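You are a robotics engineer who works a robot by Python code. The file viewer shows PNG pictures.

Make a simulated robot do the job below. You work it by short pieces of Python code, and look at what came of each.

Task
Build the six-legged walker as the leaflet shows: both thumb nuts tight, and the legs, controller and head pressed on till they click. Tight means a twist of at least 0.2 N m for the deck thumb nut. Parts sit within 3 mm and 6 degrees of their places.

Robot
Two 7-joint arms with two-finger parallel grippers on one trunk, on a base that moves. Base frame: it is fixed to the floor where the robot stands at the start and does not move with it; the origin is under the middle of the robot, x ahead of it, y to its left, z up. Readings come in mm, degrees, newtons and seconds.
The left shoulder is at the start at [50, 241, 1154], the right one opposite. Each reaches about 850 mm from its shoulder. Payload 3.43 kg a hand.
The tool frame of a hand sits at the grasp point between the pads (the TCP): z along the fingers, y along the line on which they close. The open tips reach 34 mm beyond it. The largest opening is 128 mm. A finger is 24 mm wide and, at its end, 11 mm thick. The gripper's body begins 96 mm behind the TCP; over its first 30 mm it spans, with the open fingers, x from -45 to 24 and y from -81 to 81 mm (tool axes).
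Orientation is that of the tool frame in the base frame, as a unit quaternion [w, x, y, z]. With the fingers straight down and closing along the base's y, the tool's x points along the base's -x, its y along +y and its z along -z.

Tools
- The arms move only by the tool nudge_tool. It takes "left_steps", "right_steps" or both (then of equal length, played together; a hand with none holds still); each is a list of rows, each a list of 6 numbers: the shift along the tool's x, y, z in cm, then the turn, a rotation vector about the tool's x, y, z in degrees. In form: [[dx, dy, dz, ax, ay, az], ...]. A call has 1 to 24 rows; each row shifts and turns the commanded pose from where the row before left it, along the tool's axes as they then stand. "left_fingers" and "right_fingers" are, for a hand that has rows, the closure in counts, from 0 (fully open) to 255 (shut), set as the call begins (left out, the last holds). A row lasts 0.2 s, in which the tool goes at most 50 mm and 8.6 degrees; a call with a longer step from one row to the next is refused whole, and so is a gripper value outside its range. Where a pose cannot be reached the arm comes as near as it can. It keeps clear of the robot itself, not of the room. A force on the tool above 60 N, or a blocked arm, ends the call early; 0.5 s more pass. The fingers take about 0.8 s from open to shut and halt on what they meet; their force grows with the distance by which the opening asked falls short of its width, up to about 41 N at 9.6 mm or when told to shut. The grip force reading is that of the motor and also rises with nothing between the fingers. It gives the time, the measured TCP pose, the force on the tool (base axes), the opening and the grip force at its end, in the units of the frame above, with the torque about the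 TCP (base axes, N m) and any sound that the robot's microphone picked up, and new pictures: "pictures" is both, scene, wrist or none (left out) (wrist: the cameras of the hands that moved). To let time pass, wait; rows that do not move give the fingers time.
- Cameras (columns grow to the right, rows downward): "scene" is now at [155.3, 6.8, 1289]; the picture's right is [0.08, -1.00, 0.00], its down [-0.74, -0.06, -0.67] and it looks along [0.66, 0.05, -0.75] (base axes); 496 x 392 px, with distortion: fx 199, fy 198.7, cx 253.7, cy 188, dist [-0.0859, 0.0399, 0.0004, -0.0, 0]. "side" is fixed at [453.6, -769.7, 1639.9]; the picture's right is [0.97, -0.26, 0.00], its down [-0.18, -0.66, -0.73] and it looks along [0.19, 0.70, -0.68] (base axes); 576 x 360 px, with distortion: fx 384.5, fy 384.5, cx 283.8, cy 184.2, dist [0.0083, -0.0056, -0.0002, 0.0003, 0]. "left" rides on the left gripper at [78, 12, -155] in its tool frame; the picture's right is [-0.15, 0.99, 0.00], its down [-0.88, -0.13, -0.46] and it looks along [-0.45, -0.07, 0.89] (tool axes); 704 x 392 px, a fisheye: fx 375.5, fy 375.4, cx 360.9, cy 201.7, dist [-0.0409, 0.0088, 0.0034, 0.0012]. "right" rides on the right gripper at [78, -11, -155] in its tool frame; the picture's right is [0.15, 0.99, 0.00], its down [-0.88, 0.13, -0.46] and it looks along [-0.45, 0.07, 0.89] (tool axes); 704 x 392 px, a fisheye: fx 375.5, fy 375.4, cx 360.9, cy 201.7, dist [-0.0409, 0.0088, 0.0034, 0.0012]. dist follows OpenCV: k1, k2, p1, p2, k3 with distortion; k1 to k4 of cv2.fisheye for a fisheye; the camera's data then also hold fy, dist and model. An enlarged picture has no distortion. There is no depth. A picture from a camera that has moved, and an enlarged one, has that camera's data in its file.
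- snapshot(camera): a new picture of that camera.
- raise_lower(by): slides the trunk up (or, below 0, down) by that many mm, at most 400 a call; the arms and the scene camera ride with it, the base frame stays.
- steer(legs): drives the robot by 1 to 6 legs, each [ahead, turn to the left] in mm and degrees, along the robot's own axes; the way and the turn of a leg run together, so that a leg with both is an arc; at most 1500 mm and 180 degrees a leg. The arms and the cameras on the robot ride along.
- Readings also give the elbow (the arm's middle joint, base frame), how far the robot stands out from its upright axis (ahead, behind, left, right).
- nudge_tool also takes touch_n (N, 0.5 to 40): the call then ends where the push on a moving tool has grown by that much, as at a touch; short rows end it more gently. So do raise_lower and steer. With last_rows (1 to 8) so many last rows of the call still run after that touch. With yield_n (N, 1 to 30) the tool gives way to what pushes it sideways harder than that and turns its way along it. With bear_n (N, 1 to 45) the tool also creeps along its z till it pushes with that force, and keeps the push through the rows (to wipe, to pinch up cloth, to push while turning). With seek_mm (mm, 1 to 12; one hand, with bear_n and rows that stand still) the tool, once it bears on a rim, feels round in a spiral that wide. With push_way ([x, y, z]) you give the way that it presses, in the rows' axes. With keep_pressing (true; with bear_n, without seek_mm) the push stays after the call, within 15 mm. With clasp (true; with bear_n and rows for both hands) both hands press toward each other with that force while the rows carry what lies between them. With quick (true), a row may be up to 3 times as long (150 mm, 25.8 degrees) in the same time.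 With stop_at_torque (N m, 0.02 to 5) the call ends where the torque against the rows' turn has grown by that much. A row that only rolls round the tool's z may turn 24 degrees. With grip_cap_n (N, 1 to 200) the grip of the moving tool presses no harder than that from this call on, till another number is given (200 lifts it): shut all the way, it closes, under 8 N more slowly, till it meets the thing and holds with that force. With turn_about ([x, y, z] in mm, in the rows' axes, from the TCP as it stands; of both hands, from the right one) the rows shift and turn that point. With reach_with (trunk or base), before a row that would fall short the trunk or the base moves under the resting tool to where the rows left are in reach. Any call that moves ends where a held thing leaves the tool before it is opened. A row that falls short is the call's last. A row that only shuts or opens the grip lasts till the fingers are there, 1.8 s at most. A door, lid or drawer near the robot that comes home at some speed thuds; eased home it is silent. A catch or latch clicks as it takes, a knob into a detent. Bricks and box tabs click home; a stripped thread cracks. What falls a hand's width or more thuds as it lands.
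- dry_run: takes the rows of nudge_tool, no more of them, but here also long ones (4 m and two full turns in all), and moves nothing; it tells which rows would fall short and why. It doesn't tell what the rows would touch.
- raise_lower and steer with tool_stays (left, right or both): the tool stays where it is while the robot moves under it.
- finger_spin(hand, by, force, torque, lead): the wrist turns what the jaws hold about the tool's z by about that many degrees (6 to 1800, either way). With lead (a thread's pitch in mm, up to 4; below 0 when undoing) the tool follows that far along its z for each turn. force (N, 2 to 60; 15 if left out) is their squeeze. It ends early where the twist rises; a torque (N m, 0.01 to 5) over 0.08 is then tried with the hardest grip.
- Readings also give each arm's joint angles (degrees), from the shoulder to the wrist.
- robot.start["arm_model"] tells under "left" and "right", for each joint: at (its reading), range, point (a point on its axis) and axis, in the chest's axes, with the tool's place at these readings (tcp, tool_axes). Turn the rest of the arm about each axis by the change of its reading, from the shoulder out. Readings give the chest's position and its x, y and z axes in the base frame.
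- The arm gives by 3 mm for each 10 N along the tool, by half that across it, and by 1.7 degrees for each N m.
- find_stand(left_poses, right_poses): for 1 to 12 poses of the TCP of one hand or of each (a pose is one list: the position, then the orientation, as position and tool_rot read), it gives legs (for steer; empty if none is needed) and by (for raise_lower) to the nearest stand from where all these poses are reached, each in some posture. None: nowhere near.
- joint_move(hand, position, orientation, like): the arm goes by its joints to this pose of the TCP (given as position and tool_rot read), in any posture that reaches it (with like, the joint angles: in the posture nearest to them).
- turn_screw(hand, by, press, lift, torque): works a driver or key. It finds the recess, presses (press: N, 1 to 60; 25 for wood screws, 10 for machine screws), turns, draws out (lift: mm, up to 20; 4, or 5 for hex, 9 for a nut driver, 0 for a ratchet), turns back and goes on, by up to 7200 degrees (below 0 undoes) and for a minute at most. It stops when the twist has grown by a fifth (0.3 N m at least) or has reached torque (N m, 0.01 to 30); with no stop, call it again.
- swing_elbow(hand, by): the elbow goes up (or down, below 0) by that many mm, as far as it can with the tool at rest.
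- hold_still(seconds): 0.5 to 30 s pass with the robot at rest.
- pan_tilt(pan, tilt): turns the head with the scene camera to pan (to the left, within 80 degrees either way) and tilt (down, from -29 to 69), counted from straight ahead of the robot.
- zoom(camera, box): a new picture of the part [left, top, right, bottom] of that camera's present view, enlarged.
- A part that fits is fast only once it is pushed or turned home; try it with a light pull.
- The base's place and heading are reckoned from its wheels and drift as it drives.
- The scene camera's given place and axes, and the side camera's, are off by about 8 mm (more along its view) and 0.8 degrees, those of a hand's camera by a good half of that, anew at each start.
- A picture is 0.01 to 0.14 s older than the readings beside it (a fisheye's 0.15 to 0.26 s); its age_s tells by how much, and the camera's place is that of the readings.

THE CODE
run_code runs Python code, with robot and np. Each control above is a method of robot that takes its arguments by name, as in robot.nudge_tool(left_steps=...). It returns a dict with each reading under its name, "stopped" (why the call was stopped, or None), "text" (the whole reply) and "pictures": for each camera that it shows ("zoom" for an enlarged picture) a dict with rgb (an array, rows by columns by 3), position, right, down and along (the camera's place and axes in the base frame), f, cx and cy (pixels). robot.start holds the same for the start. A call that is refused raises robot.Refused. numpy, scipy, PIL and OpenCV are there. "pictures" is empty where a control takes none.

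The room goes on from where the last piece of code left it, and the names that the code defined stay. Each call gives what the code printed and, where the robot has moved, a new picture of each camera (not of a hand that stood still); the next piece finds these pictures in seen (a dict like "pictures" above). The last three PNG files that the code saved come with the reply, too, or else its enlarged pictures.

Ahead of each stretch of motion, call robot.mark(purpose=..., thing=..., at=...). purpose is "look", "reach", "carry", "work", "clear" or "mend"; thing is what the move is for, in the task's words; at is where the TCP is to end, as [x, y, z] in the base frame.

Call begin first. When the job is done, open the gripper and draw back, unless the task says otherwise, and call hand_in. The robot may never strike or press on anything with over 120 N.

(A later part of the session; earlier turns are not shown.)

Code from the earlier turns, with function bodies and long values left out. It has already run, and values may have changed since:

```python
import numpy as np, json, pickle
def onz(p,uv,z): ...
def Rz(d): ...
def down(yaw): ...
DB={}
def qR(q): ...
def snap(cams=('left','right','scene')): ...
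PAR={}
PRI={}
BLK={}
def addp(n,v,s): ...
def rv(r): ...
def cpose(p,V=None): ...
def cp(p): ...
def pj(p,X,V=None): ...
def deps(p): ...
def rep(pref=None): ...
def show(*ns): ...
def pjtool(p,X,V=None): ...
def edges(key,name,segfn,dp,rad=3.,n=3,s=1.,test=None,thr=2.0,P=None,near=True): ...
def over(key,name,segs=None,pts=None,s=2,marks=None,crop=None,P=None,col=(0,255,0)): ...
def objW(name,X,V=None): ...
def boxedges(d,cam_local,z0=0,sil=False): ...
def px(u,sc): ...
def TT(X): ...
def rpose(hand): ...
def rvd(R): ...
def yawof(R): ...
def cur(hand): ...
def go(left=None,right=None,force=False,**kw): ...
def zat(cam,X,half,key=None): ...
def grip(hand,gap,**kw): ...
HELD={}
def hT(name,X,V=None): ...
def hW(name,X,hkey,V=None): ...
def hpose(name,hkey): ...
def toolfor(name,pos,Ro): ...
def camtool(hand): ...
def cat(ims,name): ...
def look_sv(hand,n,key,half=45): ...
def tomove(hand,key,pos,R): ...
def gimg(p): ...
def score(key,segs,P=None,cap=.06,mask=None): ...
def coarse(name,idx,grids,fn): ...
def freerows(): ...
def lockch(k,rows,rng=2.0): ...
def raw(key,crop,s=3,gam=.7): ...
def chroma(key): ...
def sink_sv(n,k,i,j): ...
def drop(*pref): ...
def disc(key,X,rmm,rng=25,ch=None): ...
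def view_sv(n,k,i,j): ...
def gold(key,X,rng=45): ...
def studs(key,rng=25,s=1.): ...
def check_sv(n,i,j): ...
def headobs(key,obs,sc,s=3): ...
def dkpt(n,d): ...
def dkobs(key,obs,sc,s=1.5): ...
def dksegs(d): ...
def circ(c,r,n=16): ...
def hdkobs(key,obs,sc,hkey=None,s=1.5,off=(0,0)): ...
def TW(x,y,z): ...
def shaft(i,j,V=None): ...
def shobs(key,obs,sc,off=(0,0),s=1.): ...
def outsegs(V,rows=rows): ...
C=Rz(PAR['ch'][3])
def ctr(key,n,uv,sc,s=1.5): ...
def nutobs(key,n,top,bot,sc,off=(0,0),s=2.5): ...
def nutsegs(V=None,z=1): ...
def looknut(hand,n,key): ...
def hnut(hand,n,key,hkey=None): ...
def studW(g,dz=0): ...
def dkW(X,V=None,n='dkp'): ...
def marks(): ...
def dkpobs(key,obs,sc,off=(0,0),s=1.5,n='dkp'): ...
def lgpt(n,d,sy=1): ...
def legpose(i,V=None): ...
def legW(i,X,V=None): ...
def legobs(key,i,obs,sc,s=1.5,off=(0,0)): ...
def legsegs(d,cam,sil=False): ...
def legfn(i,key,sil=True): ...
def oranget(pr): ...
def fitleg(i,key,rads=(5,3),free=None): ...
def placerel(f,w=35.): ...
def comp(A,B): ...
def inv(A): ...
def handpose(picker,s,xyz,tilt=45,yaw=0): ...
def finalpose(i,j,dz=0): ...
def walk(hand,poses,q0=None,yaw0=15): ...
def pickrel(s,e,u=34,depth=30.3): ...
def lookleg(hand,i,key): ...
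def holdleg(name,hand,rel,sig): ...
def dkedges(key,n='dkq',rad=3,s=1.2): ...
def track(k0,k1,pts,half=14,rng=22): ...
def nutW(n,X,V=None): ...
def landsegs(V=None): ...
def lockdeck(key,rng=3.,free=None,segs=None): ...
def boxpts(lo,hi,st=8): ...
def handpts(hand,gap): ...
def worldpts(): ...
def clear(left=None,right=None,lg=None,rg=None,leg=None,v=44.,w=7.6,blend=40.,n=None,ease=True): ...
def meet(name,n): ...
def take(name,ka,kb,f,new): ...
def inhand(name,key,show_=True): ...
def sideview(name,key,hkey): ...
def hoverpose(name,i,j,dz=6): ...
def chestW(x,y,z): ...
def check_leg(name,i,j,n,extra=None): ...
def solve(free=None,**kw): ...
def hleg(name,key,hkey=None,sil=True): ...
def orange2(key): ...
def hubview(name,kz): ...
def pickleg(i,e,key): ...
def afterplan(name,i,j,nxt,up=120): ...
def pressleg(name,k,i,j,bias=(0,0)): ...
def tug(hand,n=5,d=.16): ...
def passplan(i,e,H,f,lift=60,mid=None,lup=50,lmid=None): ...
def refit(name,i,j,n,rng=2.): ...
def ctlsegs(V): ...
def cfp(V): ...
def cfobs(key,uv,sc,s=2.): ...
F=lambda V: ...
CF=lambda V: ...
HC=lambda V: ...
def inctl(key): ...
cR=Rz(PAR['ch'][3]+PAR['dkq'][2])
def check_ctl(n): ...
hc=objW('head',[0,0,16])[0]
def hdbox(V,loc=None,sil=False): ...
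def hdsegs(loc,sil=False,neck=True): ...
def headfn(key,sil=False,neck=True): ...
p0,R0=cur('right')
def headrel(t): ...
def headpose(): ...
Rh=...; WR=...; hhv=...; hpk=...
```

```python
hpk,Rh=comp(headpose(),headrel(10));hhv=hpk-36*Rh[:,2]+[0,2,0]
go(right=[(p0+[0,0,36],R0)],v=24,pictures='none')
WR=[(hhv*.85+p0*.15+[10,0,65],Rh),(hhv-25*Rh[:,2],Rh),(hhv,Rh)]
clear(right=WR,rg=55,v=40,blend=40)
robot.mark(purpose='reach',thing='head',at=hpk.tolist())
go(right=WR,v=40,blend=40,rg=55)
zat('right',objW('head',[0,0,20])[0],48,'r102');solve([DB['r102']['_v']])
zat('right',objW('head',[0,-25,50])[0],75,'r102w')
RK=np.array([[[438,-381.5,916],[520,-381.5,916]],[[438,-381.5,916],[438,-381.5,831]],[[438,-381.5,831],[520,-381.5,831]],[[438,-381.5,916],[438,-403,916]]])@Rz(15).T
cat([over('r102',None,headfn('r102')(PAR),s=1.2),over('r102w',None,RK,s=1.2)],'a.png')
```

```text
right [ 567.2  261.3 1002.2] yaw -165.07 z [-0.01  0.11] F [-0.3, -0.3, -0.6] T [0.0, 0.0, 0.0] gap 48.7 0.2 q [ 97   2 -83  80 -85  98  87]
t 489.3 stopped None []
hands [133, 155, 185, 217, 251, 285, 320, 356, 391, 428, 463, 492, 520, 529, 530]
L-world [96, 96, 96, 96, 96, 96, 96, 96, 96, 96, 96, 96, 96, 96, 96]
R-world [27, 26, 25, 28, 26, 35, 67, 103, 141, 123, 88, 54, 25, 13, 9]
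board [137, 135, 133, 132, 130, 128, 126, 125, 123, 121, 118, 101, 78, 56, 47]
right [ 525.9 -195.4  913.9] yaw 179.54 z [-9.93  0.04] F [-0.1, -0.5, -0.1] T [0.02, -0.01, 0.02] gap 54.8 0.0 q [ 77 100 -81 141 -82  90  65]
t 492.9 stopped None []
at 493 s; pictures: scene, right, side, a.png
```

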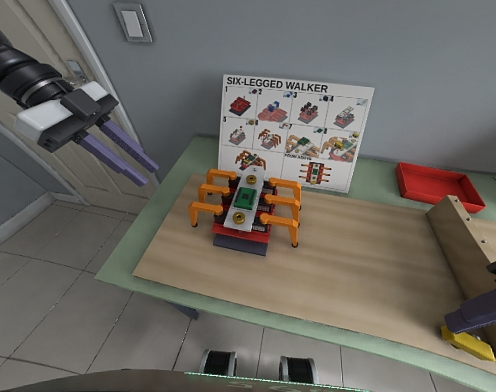

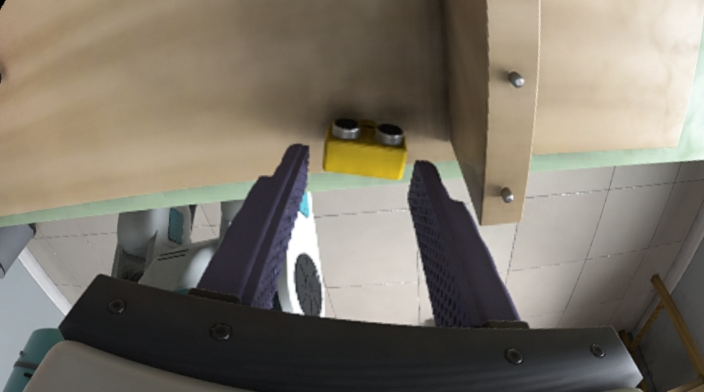

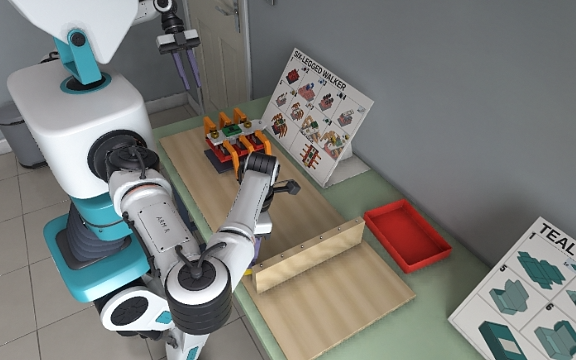

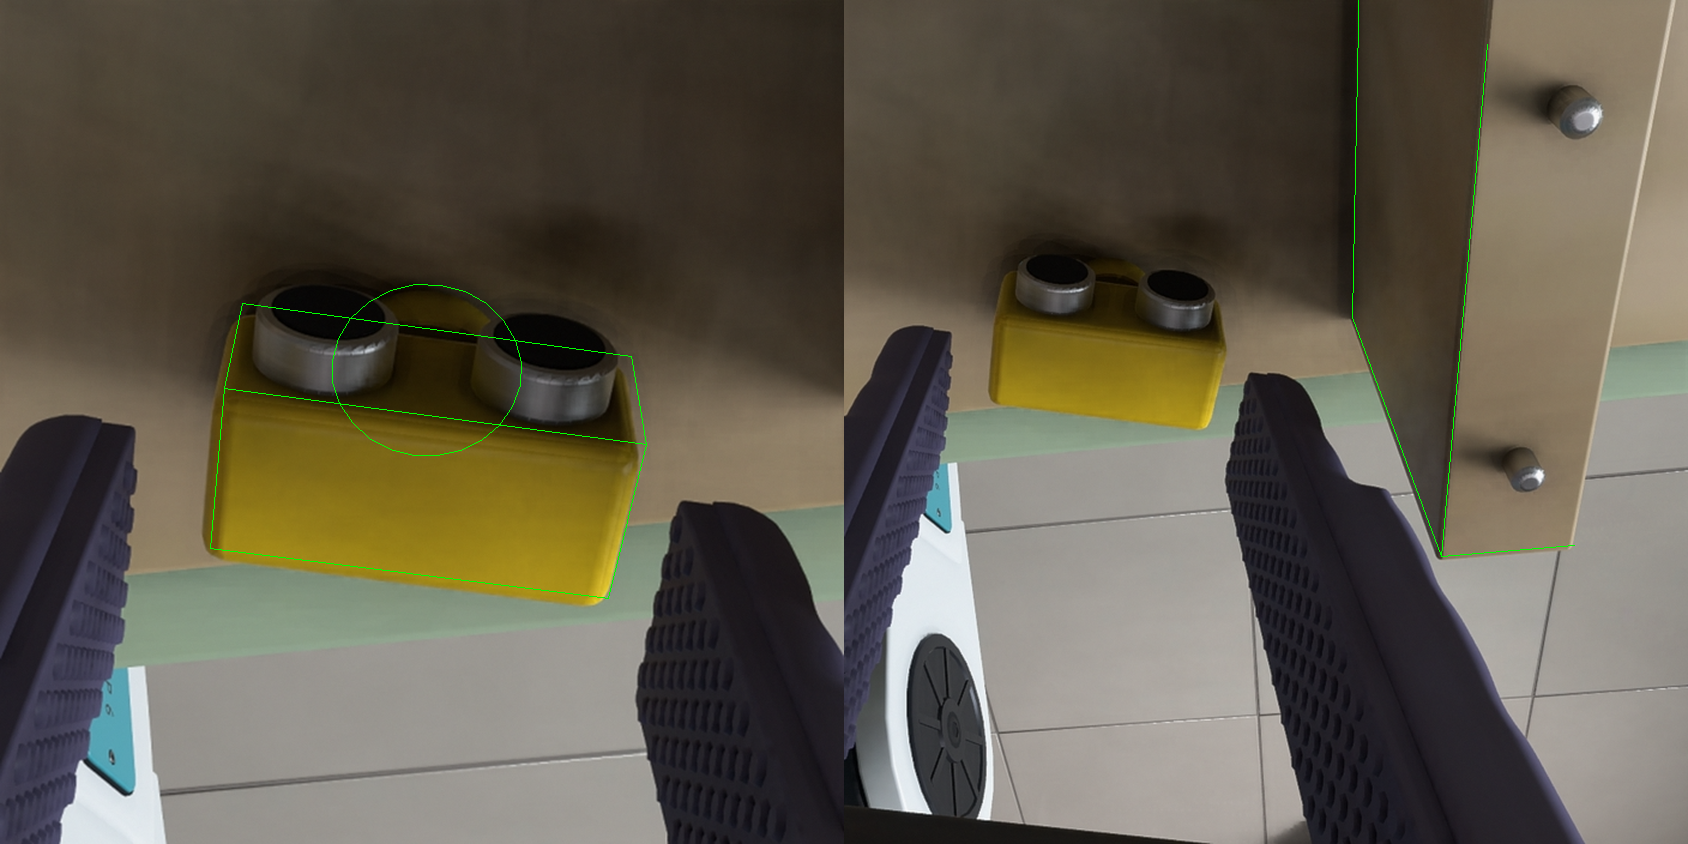

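```python
addp('hde',np.array([16.8,11.5,20.,6.3,1.8]),np.array([2,2,2,1.5,.6]))
PRI['hdd']=(PAR['hdd'].copy(),np.array([1,1,1,1.]));PRI['head']=(PAR['head'].copy(),np.array([5,5,4.]))
def hdmodel(loc,eyes=True,neck=None):
    d=PAR['hdd'];H=np.array([d[0]/2,d[1]/2,(d[2]-d[3])/2]);cz=(d[2]+d[3])/2;l=loc-[0,0,cz];E=[]
    for ax in range(3):
        b,c=[q for q in range(3) if q!=ax]
        for sb in(-1,1):
            for sc in(-1,1):
                if (sb*l[b]>H[b])!=(sc*l[c]>H[c]):
                    g=np.zeros(3);g[b]=sb;g[c]=sc;w=l-g*H;e=np.eye(3)[ax];n=np.cross(e,w);n/=np.linalg.norm(n);n*=np.sign(n@g);E.append((g,e,n))
    a=np.linspace(0,2*np.pi,13)
    def f(V):
        d=V['hdd'];ex,ey,ez,er,r=V['hde'];H=np.array([d[0]/2,d[1]/2,(d[2]-d[3])/2])-r;o=np.array([0,0,(d[2]+d[3])/2]);X=[]
        for g,e,n in E: X+=[o+(g-e)*H+r*n,o+(g+e)*H+r*n]
        X=np.array(X)
        if eyes:
            for s in(-1,1):
                c=np.c_[ex+0*a,s*ey+er*1.02*np.cos(a),ez+er*1.02*np.sin(a)];X=np.r_[X,np.stack([c[:-1],c[1:]],1).reshape(-1,3)]
        if neck is not None:
            t=np.radians(np.arange(neck[0],neck[1]+1,15));c=np.c_[V['hdn'][0]+V['hdn'][1]*np.cos(t),V['hdn'][1]*np.sin(t),0*t];X=np.r_[X,np.stack([c[:-1],c[1:]],1).reshape(-1,3)]
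        return X
    return f
def headfn(key,eyes=True,neck=None):
    o,_=cpose(DB[key]);c=PAR['head'];f=hdmodel(Rz(-c[2])@(o-[c[0],c[1],PAR['bz'][0]]),eyes,neck)
    return lambda V:objW('head',f(V),V).reshape(-1,2,3)
def yel(pr):
    m=pr.mean(0);a,b=m[:6].mean(0),m[-6:].mean(0);y=lambda c:(c[0]-c[2])/(c.sum()+1)
    return max(y(a),y(b))>.3 and min(y(a),y(b))<.22
drop('headpt');v=DB['r102']['_v'];S=headfn('r102',False)(PAR);g=np.arange(-2.4,2.5,.2);cr=chroma('r102')
print(coarse(v,[0,1],[g,g],lambda:score(cr,S,cap=.1)))
dp=['head','hdd','hde','bz'];KS=['r102','s101h','r101h']
for rad in(6,4,3):
    for q in KS: edges(chroma(q),'head',headfn(q,False),dp,rad=rad,n=5,s=1.2,thr=3)
    solve(['head','hdd',v]+[deps(DB[q])[1] for q in KS[1:]])
rep(['head_','read_'+v]);show('head');show('hdd')
cat([over(q,None,headfn(q,True,(-180,180))(PAR),s=s) for q,s in(('r102',1.2),('s101h',1.),('r101h',.9))],'a.png')
```

```text
(np.float64(0.5045309704792319), (np.float64(0.6000000000000028), np.float64(-1.7999999999999994)))
read_v157_right 6 rms 0.63 max 1.0 | head_r102C 28 rms 0.76 max 2.9 | head_s101hC 30 rms 0.90 max 2.0 | head_r101hC 18 rms 0.62 max 1.6 | 
head [ 516.7  -198.36    0.07] +- [0.37 0.4  0.18]
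hdd [20.82 47.65 31.68  9.71] +- [0.11 0.12 0.44 0.44]
at 493 s; pictures: a.png
```

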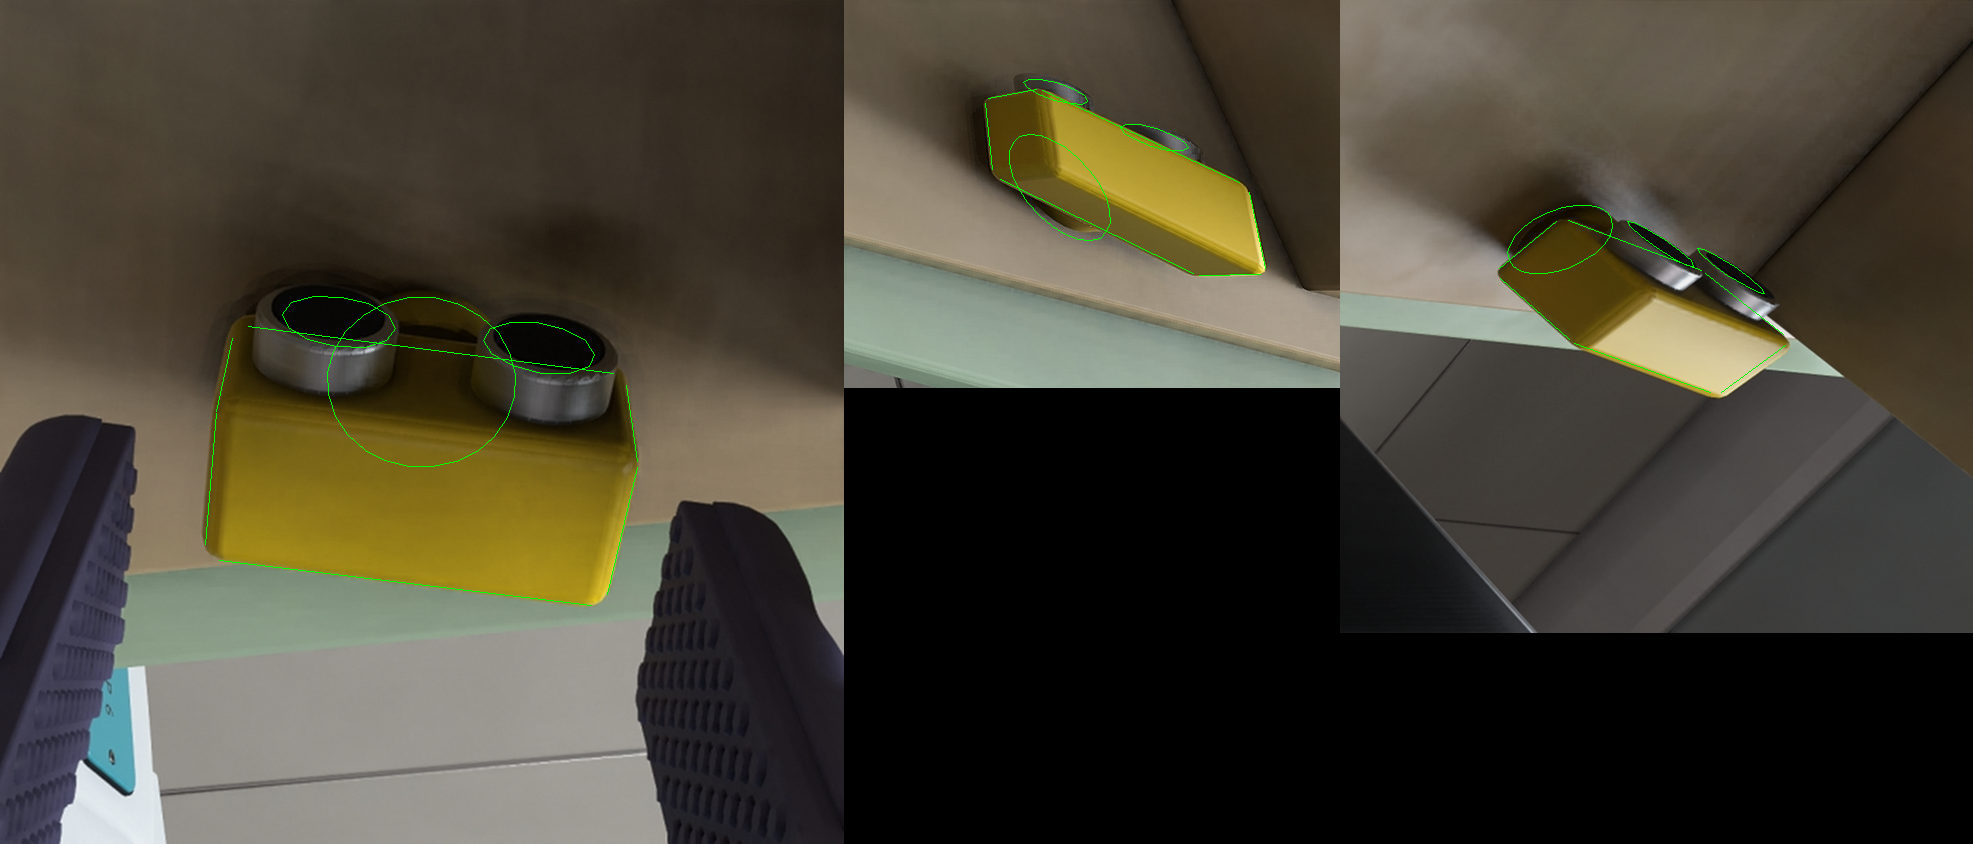

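```python
tg=tomove('right','r102',*comp(headpose(),headrel(10)));print(tg[0]-cur('right')[0])
r=go(right=[(tg[0]-18*tg[1][:,2],tg[1]),tg],v=12,blend=8,touch_n=4,pictures='none')
assert not r['stopped']
grip('right',0)
o,Rl=inv(headrel(10));HELD['hhd']=('right',Rl);addp('hhd',np.r_[o,0,0,0],np.array([1.5,.4,1.5,.5,1.,.4]));print(PAR['hhd'])
def hhead(key,hkey=None,eyes=True,neck=None):
    c=PAR['hhd'];Ro=rv(c[3:])@HELD['hhd'][1]
    if hkey is None:
        f=hdmodel(Ro.T@(camtool('right')-c[:3]),eyes,neck);return lambda V:hT('hhd',f(V),V).reshape(-1,2,3)
    t,R=hpose('hhd',hkey);f=hdmodel(R.T@(cpose(DB[key])[0]-t),eyes,neck);return lambda V:hW('hhd',f(V),hkey,V).reshape(-1,2,3)
PAR['hde'][:4]=[17.6,12.8,20.5,6.3]
t,R=rpose('right');zat('right',t+R@hT('hhd',[3,0,20])[0],38,'r103z')
over('r103z','a.png',hhead('r103z',None,True,(-90,90))(PAR),s=1.5,P=pjtool)
```

```text
[ -5.19  -2.71 -36.58]
right [ 522.2 -199.1  876.9] yaw 179.99 z [-9.93 -0.11] F [-0.1, 0.8, -0.1] T [0.03, 0.02, -0.01] gap 54.8 0.0 q [ 72 100 -86 141 -89  84  64]
t 494.9 stopped None []
right [ 522.3 -199.   876.8] yaw 179.99 z [-9.93 -0.11] F [0.6, -0.2, -1.1] T [0.04, 0.0, 0.02] gap 47.2 41.1 q [ 72 100 -86 141 -89  84  64]
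t 496.0 stopped None []
[ 3.65 -0.   46.68  0.    0.    0.  ]
at 496 s; pictures: scene, right, side, a.png
```

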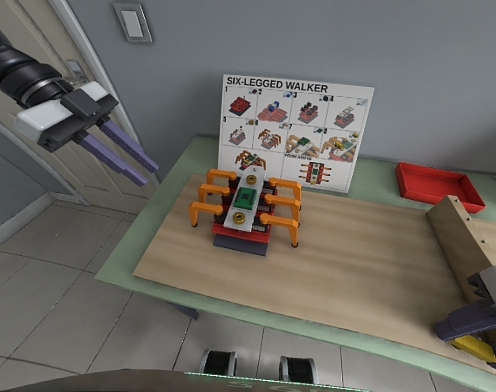

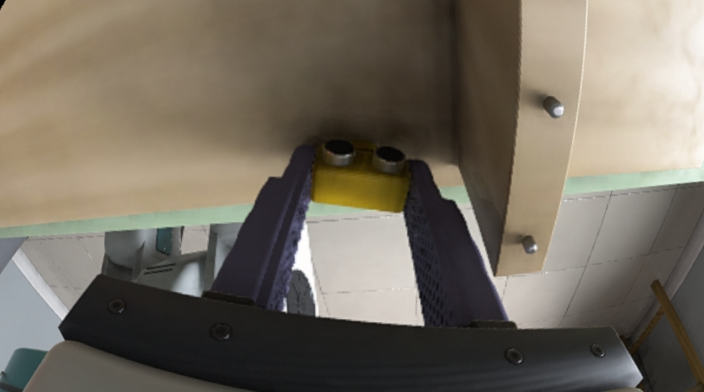

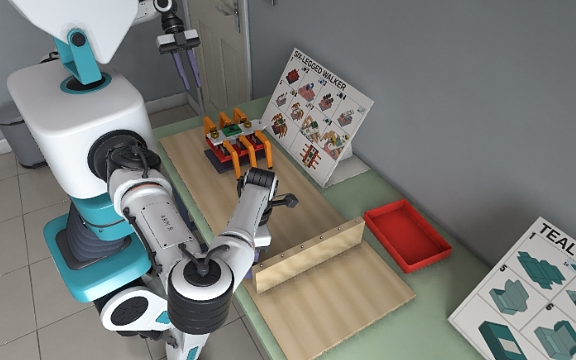

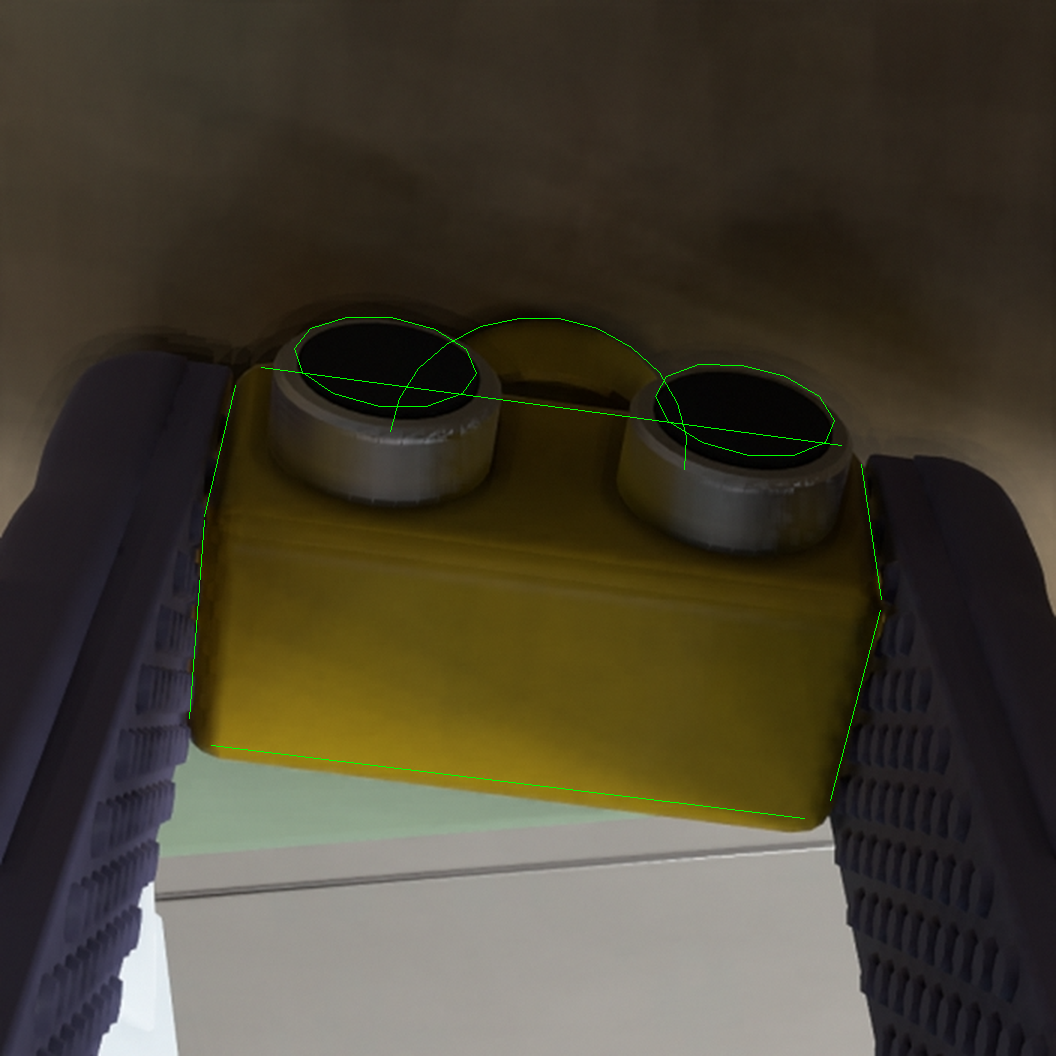

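```python
PEG=lambda V=None:dkW(dkpt(('p',),(V or PAR)['dkd']),V,n='dkq')[0]
snap(('scene','left'));pg=PEG();print(pg)
zat('scene',pg-C@np.array([18,0,0.]),45,'s104');zat('left',pg-C@np.array([18,0,0.]),45,'l104');print(lockdeck('s104',1.5),lockdeck('l104'))
a=np.linspace(0,2*np.pi,17);circ=lambda c,r:np.stack([(q:=c+np.c_[r*np.cos(a),r*np.sin(a),0*a])[:-1],q[1:]],1)
PS=np.r_[landsegs(),circ(pg,2),circ(pg-[0,0,7],3.5)]
cat([over('s104',None,PS,s=1.3),over('l104',None,PS,s=.9),over('r63',None,PS,s=2.4,crop=(1150,500,1690,1100))],'a.png')
hg=pg-[0,0,PAR['dkd'][7]];hvh=toolfor('hhd',hg+[0,0,14],cR);p0,R0=cur('right');print(hvh[0],yawof(hvh[1]),TT(hvh[0]+hvh[1]@np.array([118,0,-140])),TT(hvh[0]+hvh[1]@np.array([30,0,-96])))
WR=[(p0-30*R0[:,2]+[0,4,0],R0),(p0+[25,75,120],R0),(hvh[0]+[0,0,34],hvh[1]),hvh]
clear(right=WR,v=32,blend=25);go(right=WR,v=32,blend=25,dry=True)
```

```text
[665.2  288.11 933.84]
(np.float64(0.3319234170745626), (np.float64(0.5), np.float64(0.25))) (np.float64(0.2624871545737196), (np.float64(-1.25), np.float64(0.75)))
[669.56 289.28 987.43] -164.9356044895658 [[ 862.13  106.29 1104.81]] [[ 767.83  106.18 1076.76]]
hands [531, 526, 510, 493, 478, 461, 436, 410, 384, 360, 336, 311, 287, 264, 243, 223, 206, 190, 167, 149, 149, 150]
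L-world [96, 96, 96, 96, 96, 96, 96, 96, 96, 96, 96, 96, 96, 96, 96, 96, 96, 96, 96, 96, 96, 96]
R-world [12, 16, 36, 54, 74, 98, 123, 148, 134, 108, 84, 64, 46, 40, 44, 44, 42, 42, 43, 39, 19, 11]
board [18, 39, 64, 87, 111, 130, 132, 134, 136, 138, 139, 141, 143, 145, 146, 148, 150, 152, 153, 149, 129, 121]
22 rows every row is in reach
right sim [  99.4   -13.97 -100.2    26.23  -67.26   99.35   49.16] 0.006780440841023842
at 496 s; pictures: scene, side, a.png
```

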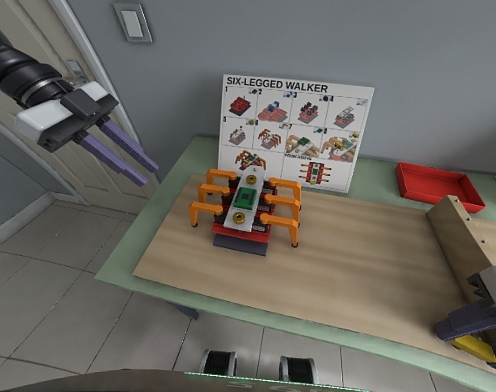

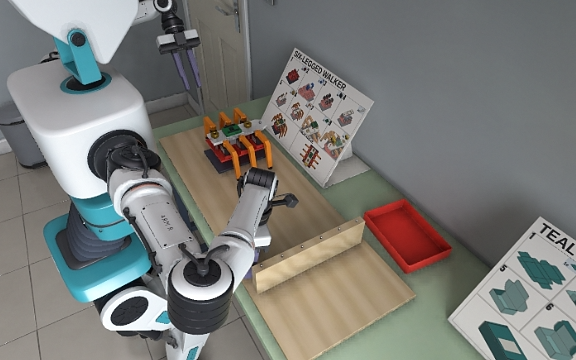

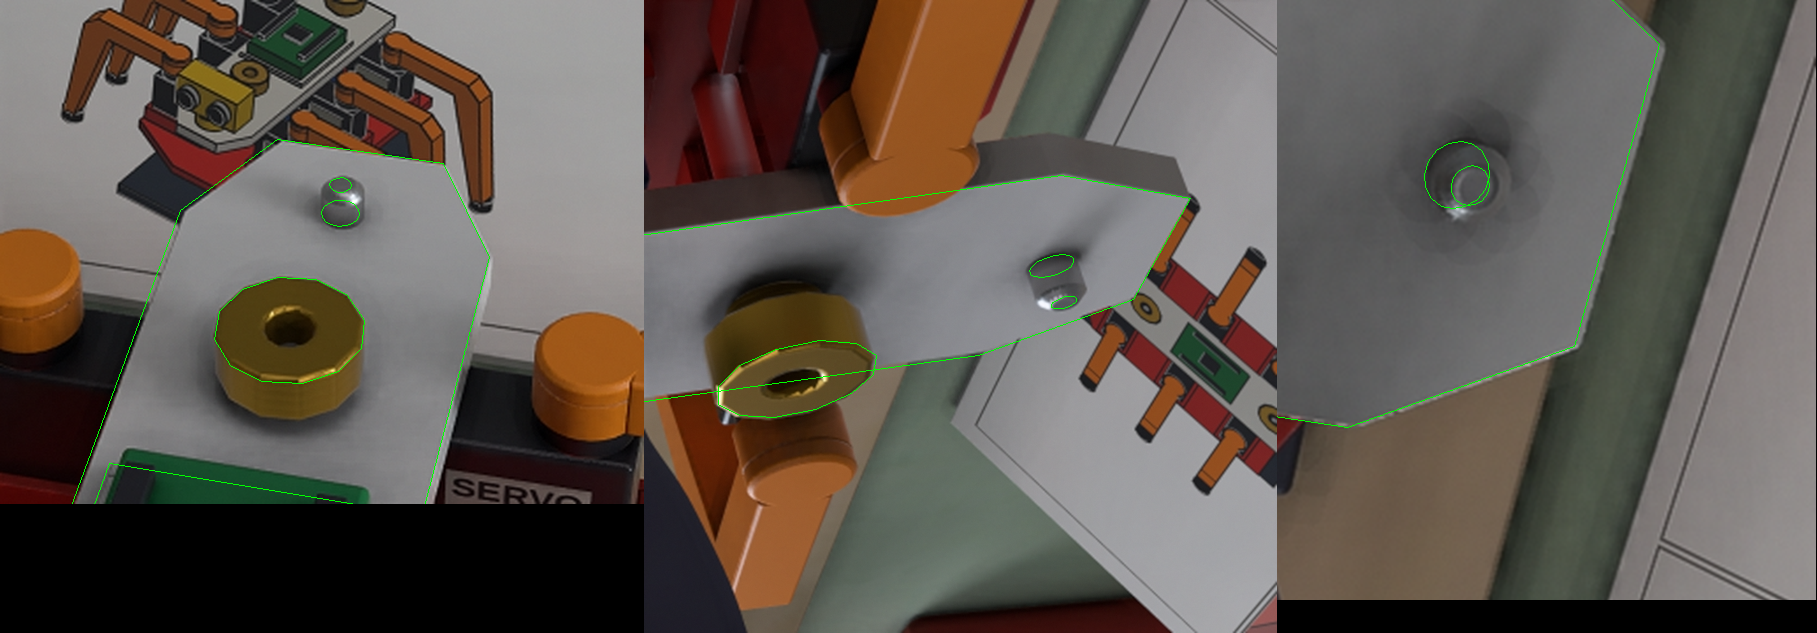

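```python
print(TT(onz(cp(DB['s104']),np.array([[200,20.]]),900)))
robot.mark(purpose='carry',thing='head',at=(hvh[0]-[0,0,14]).tolist())
r=go(right=WR,v=32,blend=25)
def look_head(n):
    k='r%d'%n;ks='s%d'%n;kl='l%d'%n;snap(('scene','left','right'));t,R=rpose('right')
    zat('right',hg+C@np.array([-12,0,10.]),70,k);zat('right',t+R@hT('hhd',[3,0,16])[0],40,k+'z');zat('scene',hg+C@np.array([-22,0,10.]),62,ks);zat('left',hg+C@np.array([-22,0,10.]),62,kl)
    print('lock',lockdeck(k),lockdeck(ks,1.),lockdeck(kl));return k,ks,kl
def show_head(k,ks,kl):
    o,Ro=hpose('hhd',k);print('head-peg a,b,z',C.T@(o-hg),'rot',C.T@rvd(Ro@cR.T));rep(['land_'+k,'land_'+ks,'land_'+kl,'read_'+DB[k]['_v'],'hhd'])
    S=lambda q:np.r_[PS,hhead(q,k,True,(-180,180))(PAR)]
    cat([over(k,None,S(k),s=1.),over(ks,None,S(ks),s=1.6,crop=(130,0,680,620)),over(kl,None,S(kl),s=.9)],'a.png')
k,ks,kl=look_head(105);show_head(k,ks,kl)
over(k+'z','b.png',hhead(k+'z',None,True,(-90,90))(PAR),s=1.3,P=pjtool)
```

```text
[[798.42 141.24 900.  ]]
right [668.  289.3 986.8] yaw -165.02 z [-9.55 -2.64] F [-0.1, -0.2, -0.3] T [0.0, -0.04, 0.02] gap 47.2 41.2 q [ 96 -13 -87  28 -81 102  51]
t 500.8 stopped None []
lock (np.float64(0.4281468839553337), (np.float64(0.5), np.float64(1.5))) (np.float64(0.3948636761836752), (np.float64(0.75), np.float64(0.25))) (np.float64(0.3072243927566897), (np.float64(-0.5), np.float64(0.5)))
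head-peg a,b,z [-2.63 -0.38 14.04] rot [-0.09  0.06  0.02]
read_v161_right 6 rms 1.37 max 2.0 | land_r105 60 rms 0.54 max 1.7 | land_s105 44 rms 0.66 max 1.6 | land_l105 48 rms 0.78 max 1.8 |
at 501 s; pictures: scene, right, side, a.png, b.png
```

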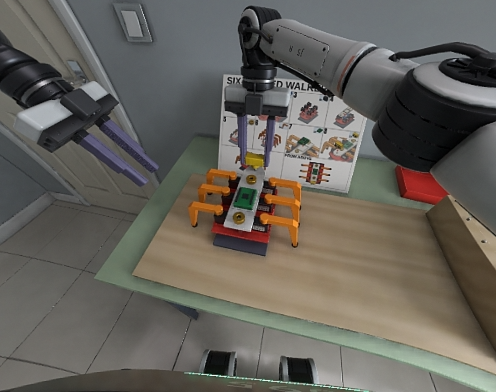

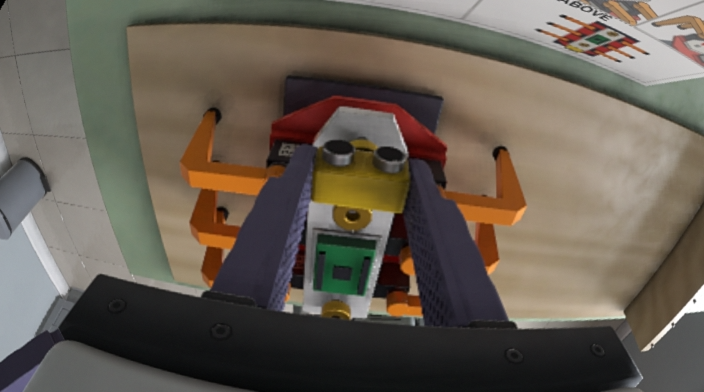

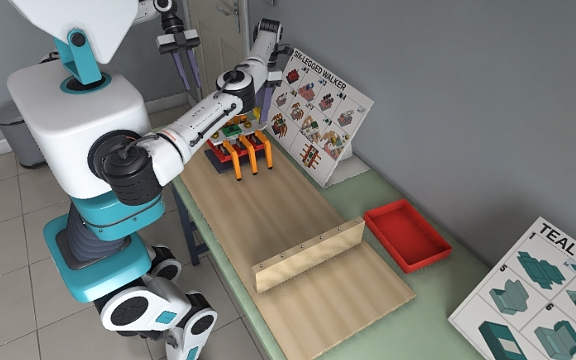

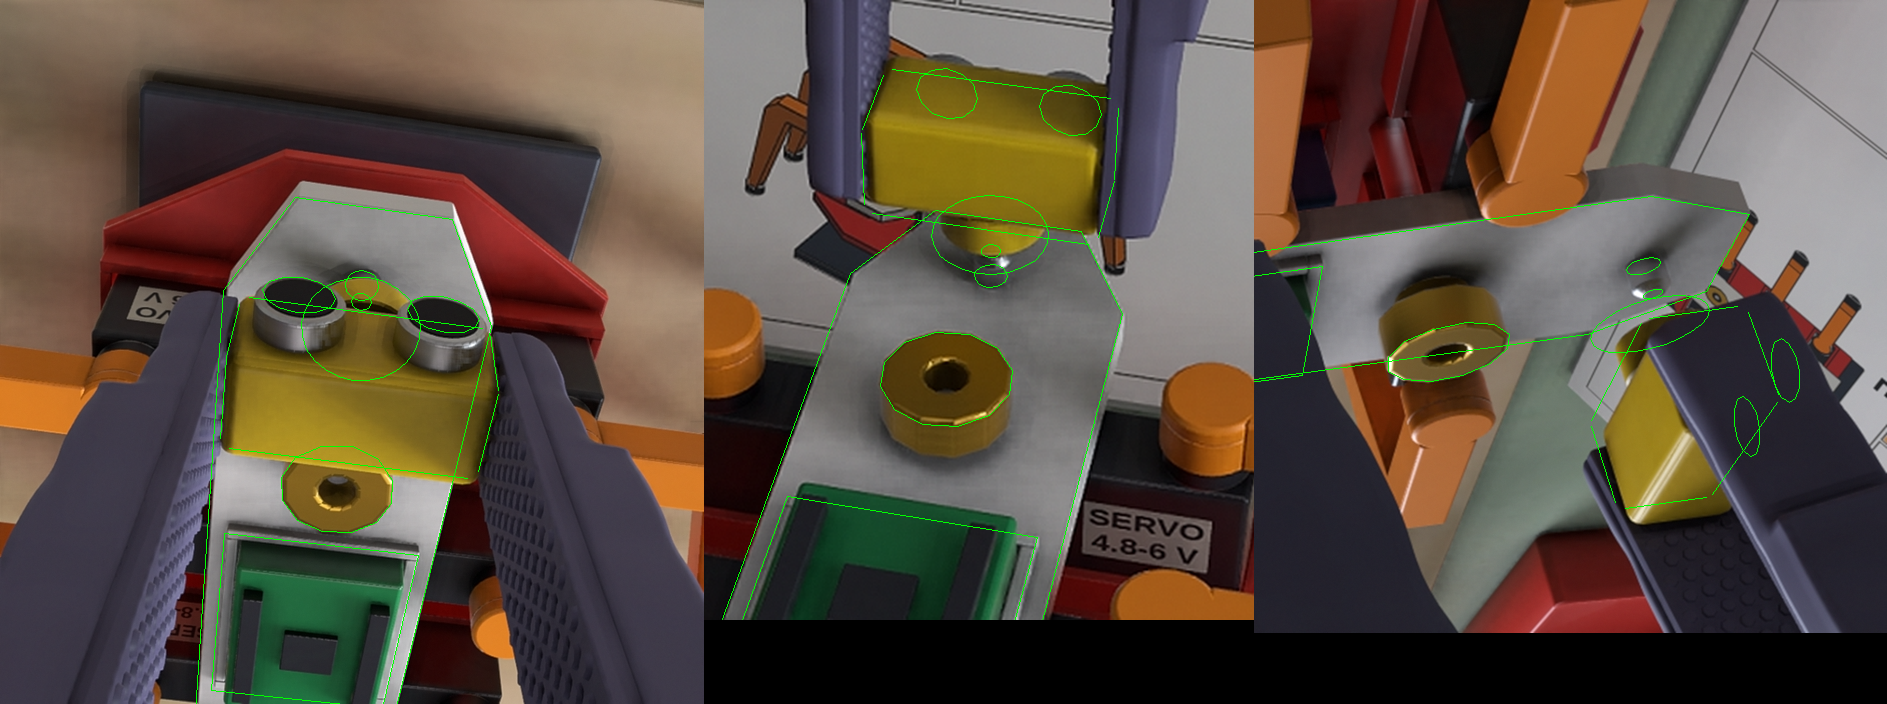

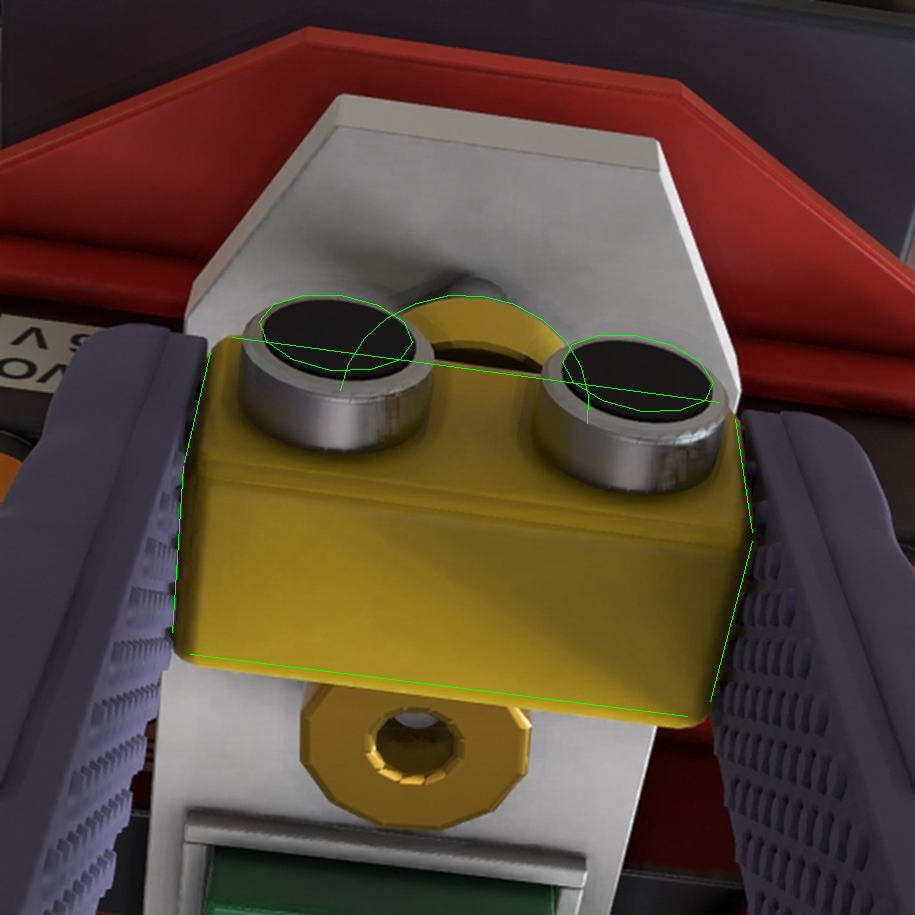

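```python
o,_=hpose('hhd',k)
zat('scene',o+[0,0,8],36,'s105n');zat('left',o+[0,0,8],36,'l105n');zat('side',o+[0,0,8],50,'d105n');zat('right',o+[0,0,6],24,'r105n')
cat([over('s105n',None,None,s=2,crop=(130,0,860,784)),over('l105n',None,None,s=1.1)],'a.png')
cat([over('r105n',None,None,s=1.1),over('d105n',None,None,s=2)],'b.png')
```

```text
at 501 s; pictures: a.png, b.png
```

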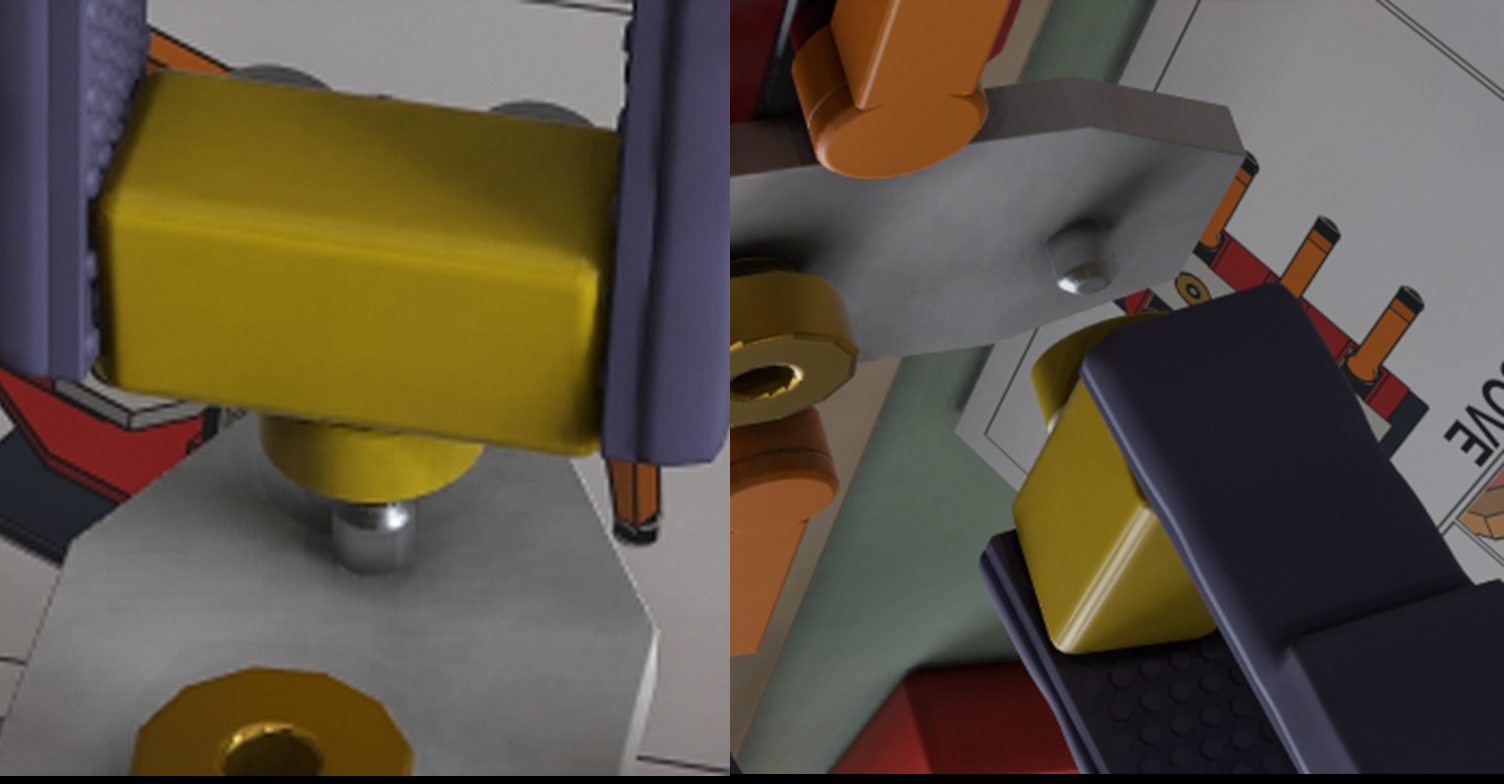

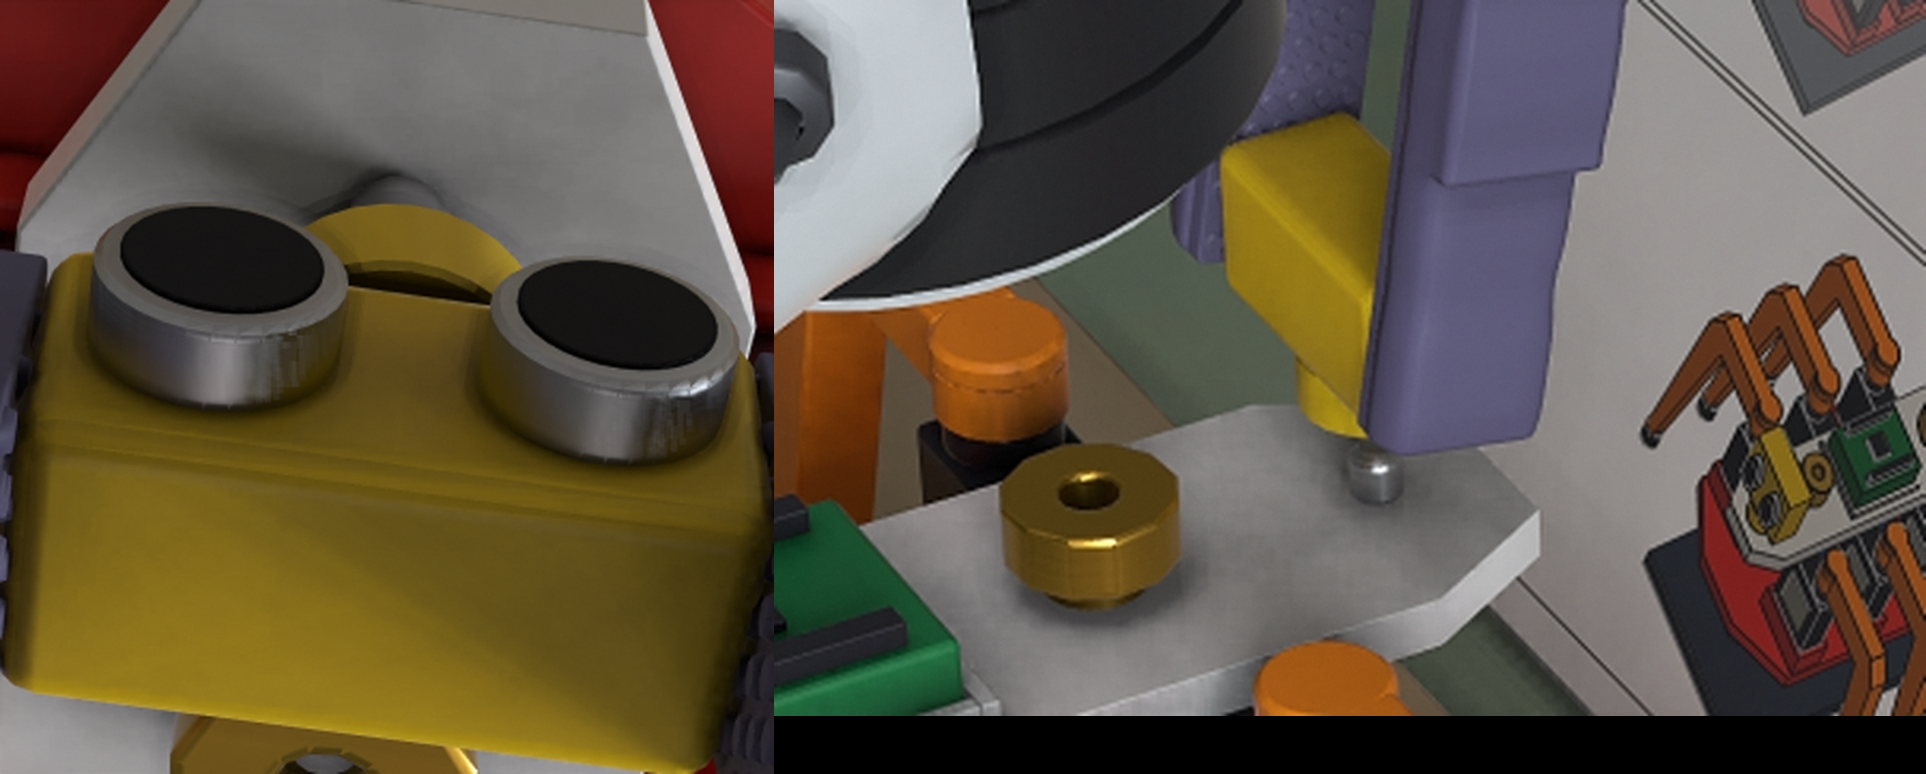

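```python
print(deps(DB['d105n']),deps(DB['s105n']),deps(DB[ks]),deps(DB['l105n']),deps(DB[kl]),deps(DB['r105n']),deps(DB[k]))
print(lockdeck('d105n',3.))
def rimobs(key,uv,sc,off=(0,0),s=1.,hk=None):
    p=DB[key];U=px(np.array(uv,float)+off,sc);t=np.linspace(0,2*np.pi,181)
    def f(V):
        c=np.c_[V['hdn'][0]+V['hdn'][1]*np.cos(t),V['hdn'][1]*np.sin(t),0*t];Q=pj(p,hW('hhd',c,hk,V),V);out=[]
        for u in U:
            i=min(np.argmin(((Q-u)**2).sum(1)),179);d=Q[i+1]-Q[i];d/=np.linalg.norm(d);e=u-Q[i];out.append(d[0]*e[1]-d[1]*e[0])
        return np.array(out)/s
    BLK['hhdrim_'+key]=(f,deps(p)+deps(DB[hk])+['hhd','hdn','mt_right'])
rimobs('s105n',[(266,447),(290,478),(330,498),(375,503),(420,496),(455,478),(478,455)],2,(130,0),hk=k)
rimobs('l105n',[(1032,372),(1042,352),(1070,333),(1110,318),(1150,312)],1.1,(-730,0),hk=k,s=1.5)
rimobs('r105n',[(312,222),(350,208),(395,204),(440,211),(480,230),(515,258)],1.1,hk=k,s=1.5)
rimobs('d105n',[(1300,412),(1315,428),(1340,436),(1365,438)],2,(-774,0),hk=k)
PAR['hdn'][1]=11;PRI['hdn']=(np.array([0,11.]),np.array([2,2.]));PRI['hhd']=(PAR['hhd'].copy(),np.array([2,.5,2,.5,1.5,.4]))
VS=[deps(DB[q])[1] for q in(k,ks,kl,'d105n')]
solve(['hhd','hdn']);rep(['hhdrim']);show('hhd');show('hdn')
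dp=['hhd','hdd','hde','mt_right']+deps(DB[k])
for rad in(7,4,3):
    for q in('s105n','l105n','d105n',k+'z'): edges(chroma(q),'hhdb',hhead(q,k,False),dp,rad=rad,n=5,s=1.5,thr=3,test=yel2 if 'yel2' in globals() else None)
    solve(['hhd','hdn','hdd']+VS)
rep(['hhd']);show('hhd');show('hdn');show('hdd')
o,Ro=hpose('hhd',k);print('neck-peg a,b,z',C.T@(o+Ro[:,0]*PAR['hdn'][0]-hg),'rot',C.T@rvd(Ro@cR.T))
S=lambda q:np.r_[PS,hhead(q,k,False,(-180,180))(PAR)]
cat([over('s105n',None,S('s105n'),s=2,crop=(130,0,860,784)),over('l105n',None,S('l105n'),s=1.1)],'a.png')
cat([over(k+'z',None,S(k+'z'),s=1.1),over('d105n',None,S('d105n'),s=2,crop=(150,0,900,716))],'b.png')
```

```text
['cam_side', 'v3_side'] ['cam_scene', 'v162_scene'] ['cam_scene', 'v162_scene'] ['cam_left', 'v163_left'] ['cam_left', 'v163_left'] ['cam_right', 'v161_right'] ['cam_right', 'v161_right']
(np.float64(0.3008958229991906), (np.float64(-0.5), np.float64(0.0)))
hhdrim_s105n 7 rms 0.83 max 1.5 | hhdrim_l105n 5 rms 3.97 max 5.9 | hhdrim_r105n 6 rms 0.79 max 1.2 | hhdrim_d105n 4 rms 0.99 max 1.1 | 
hhd [ 4.39  0.05 44.17  1.04  2.33 -0.14] +- [1.38 0.09 0.35 0.46 1.15 0.4 ]
hdn [ 1.26 10.8 ] +- [1.42 0.12]
hhdrim_s105n 7 rms 0.95 max 1.5 | hhdrim_l105n 5 rms 3.57 max 5.3 | hhdrim_r105n 6 rms 0.50 max 0.8 | hhdrim_d105n 4 rms 0.86 max 1.2 | hhdb_s105nC 26 rms 0.80 max 1.7 | hhdb_l105nC 3 rms 1.11 max 1.9 | hhdb_d105nC 17 rms 0.93 max 1.9 | hhdb_r105zC 24 rms 0.97 max 2.3 | 
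hhd [ 5.15 -0.   44.21  0.68  2.8   0.61] +- [0.25 0.08 0.21 0.2  0.7  0.23]
hdn [ 0.53 10.74] +- [0.19 0.07]
hdd [20.88 47.56 31.77  9.59] +- [0.09 0.06 0.09 0.08]
neck-peg a,b,z [-0.03 -0.56 16.41] rot [ 0.55 -2.73 -0.79]
at 501 s; pictures: a.png, b.png
```

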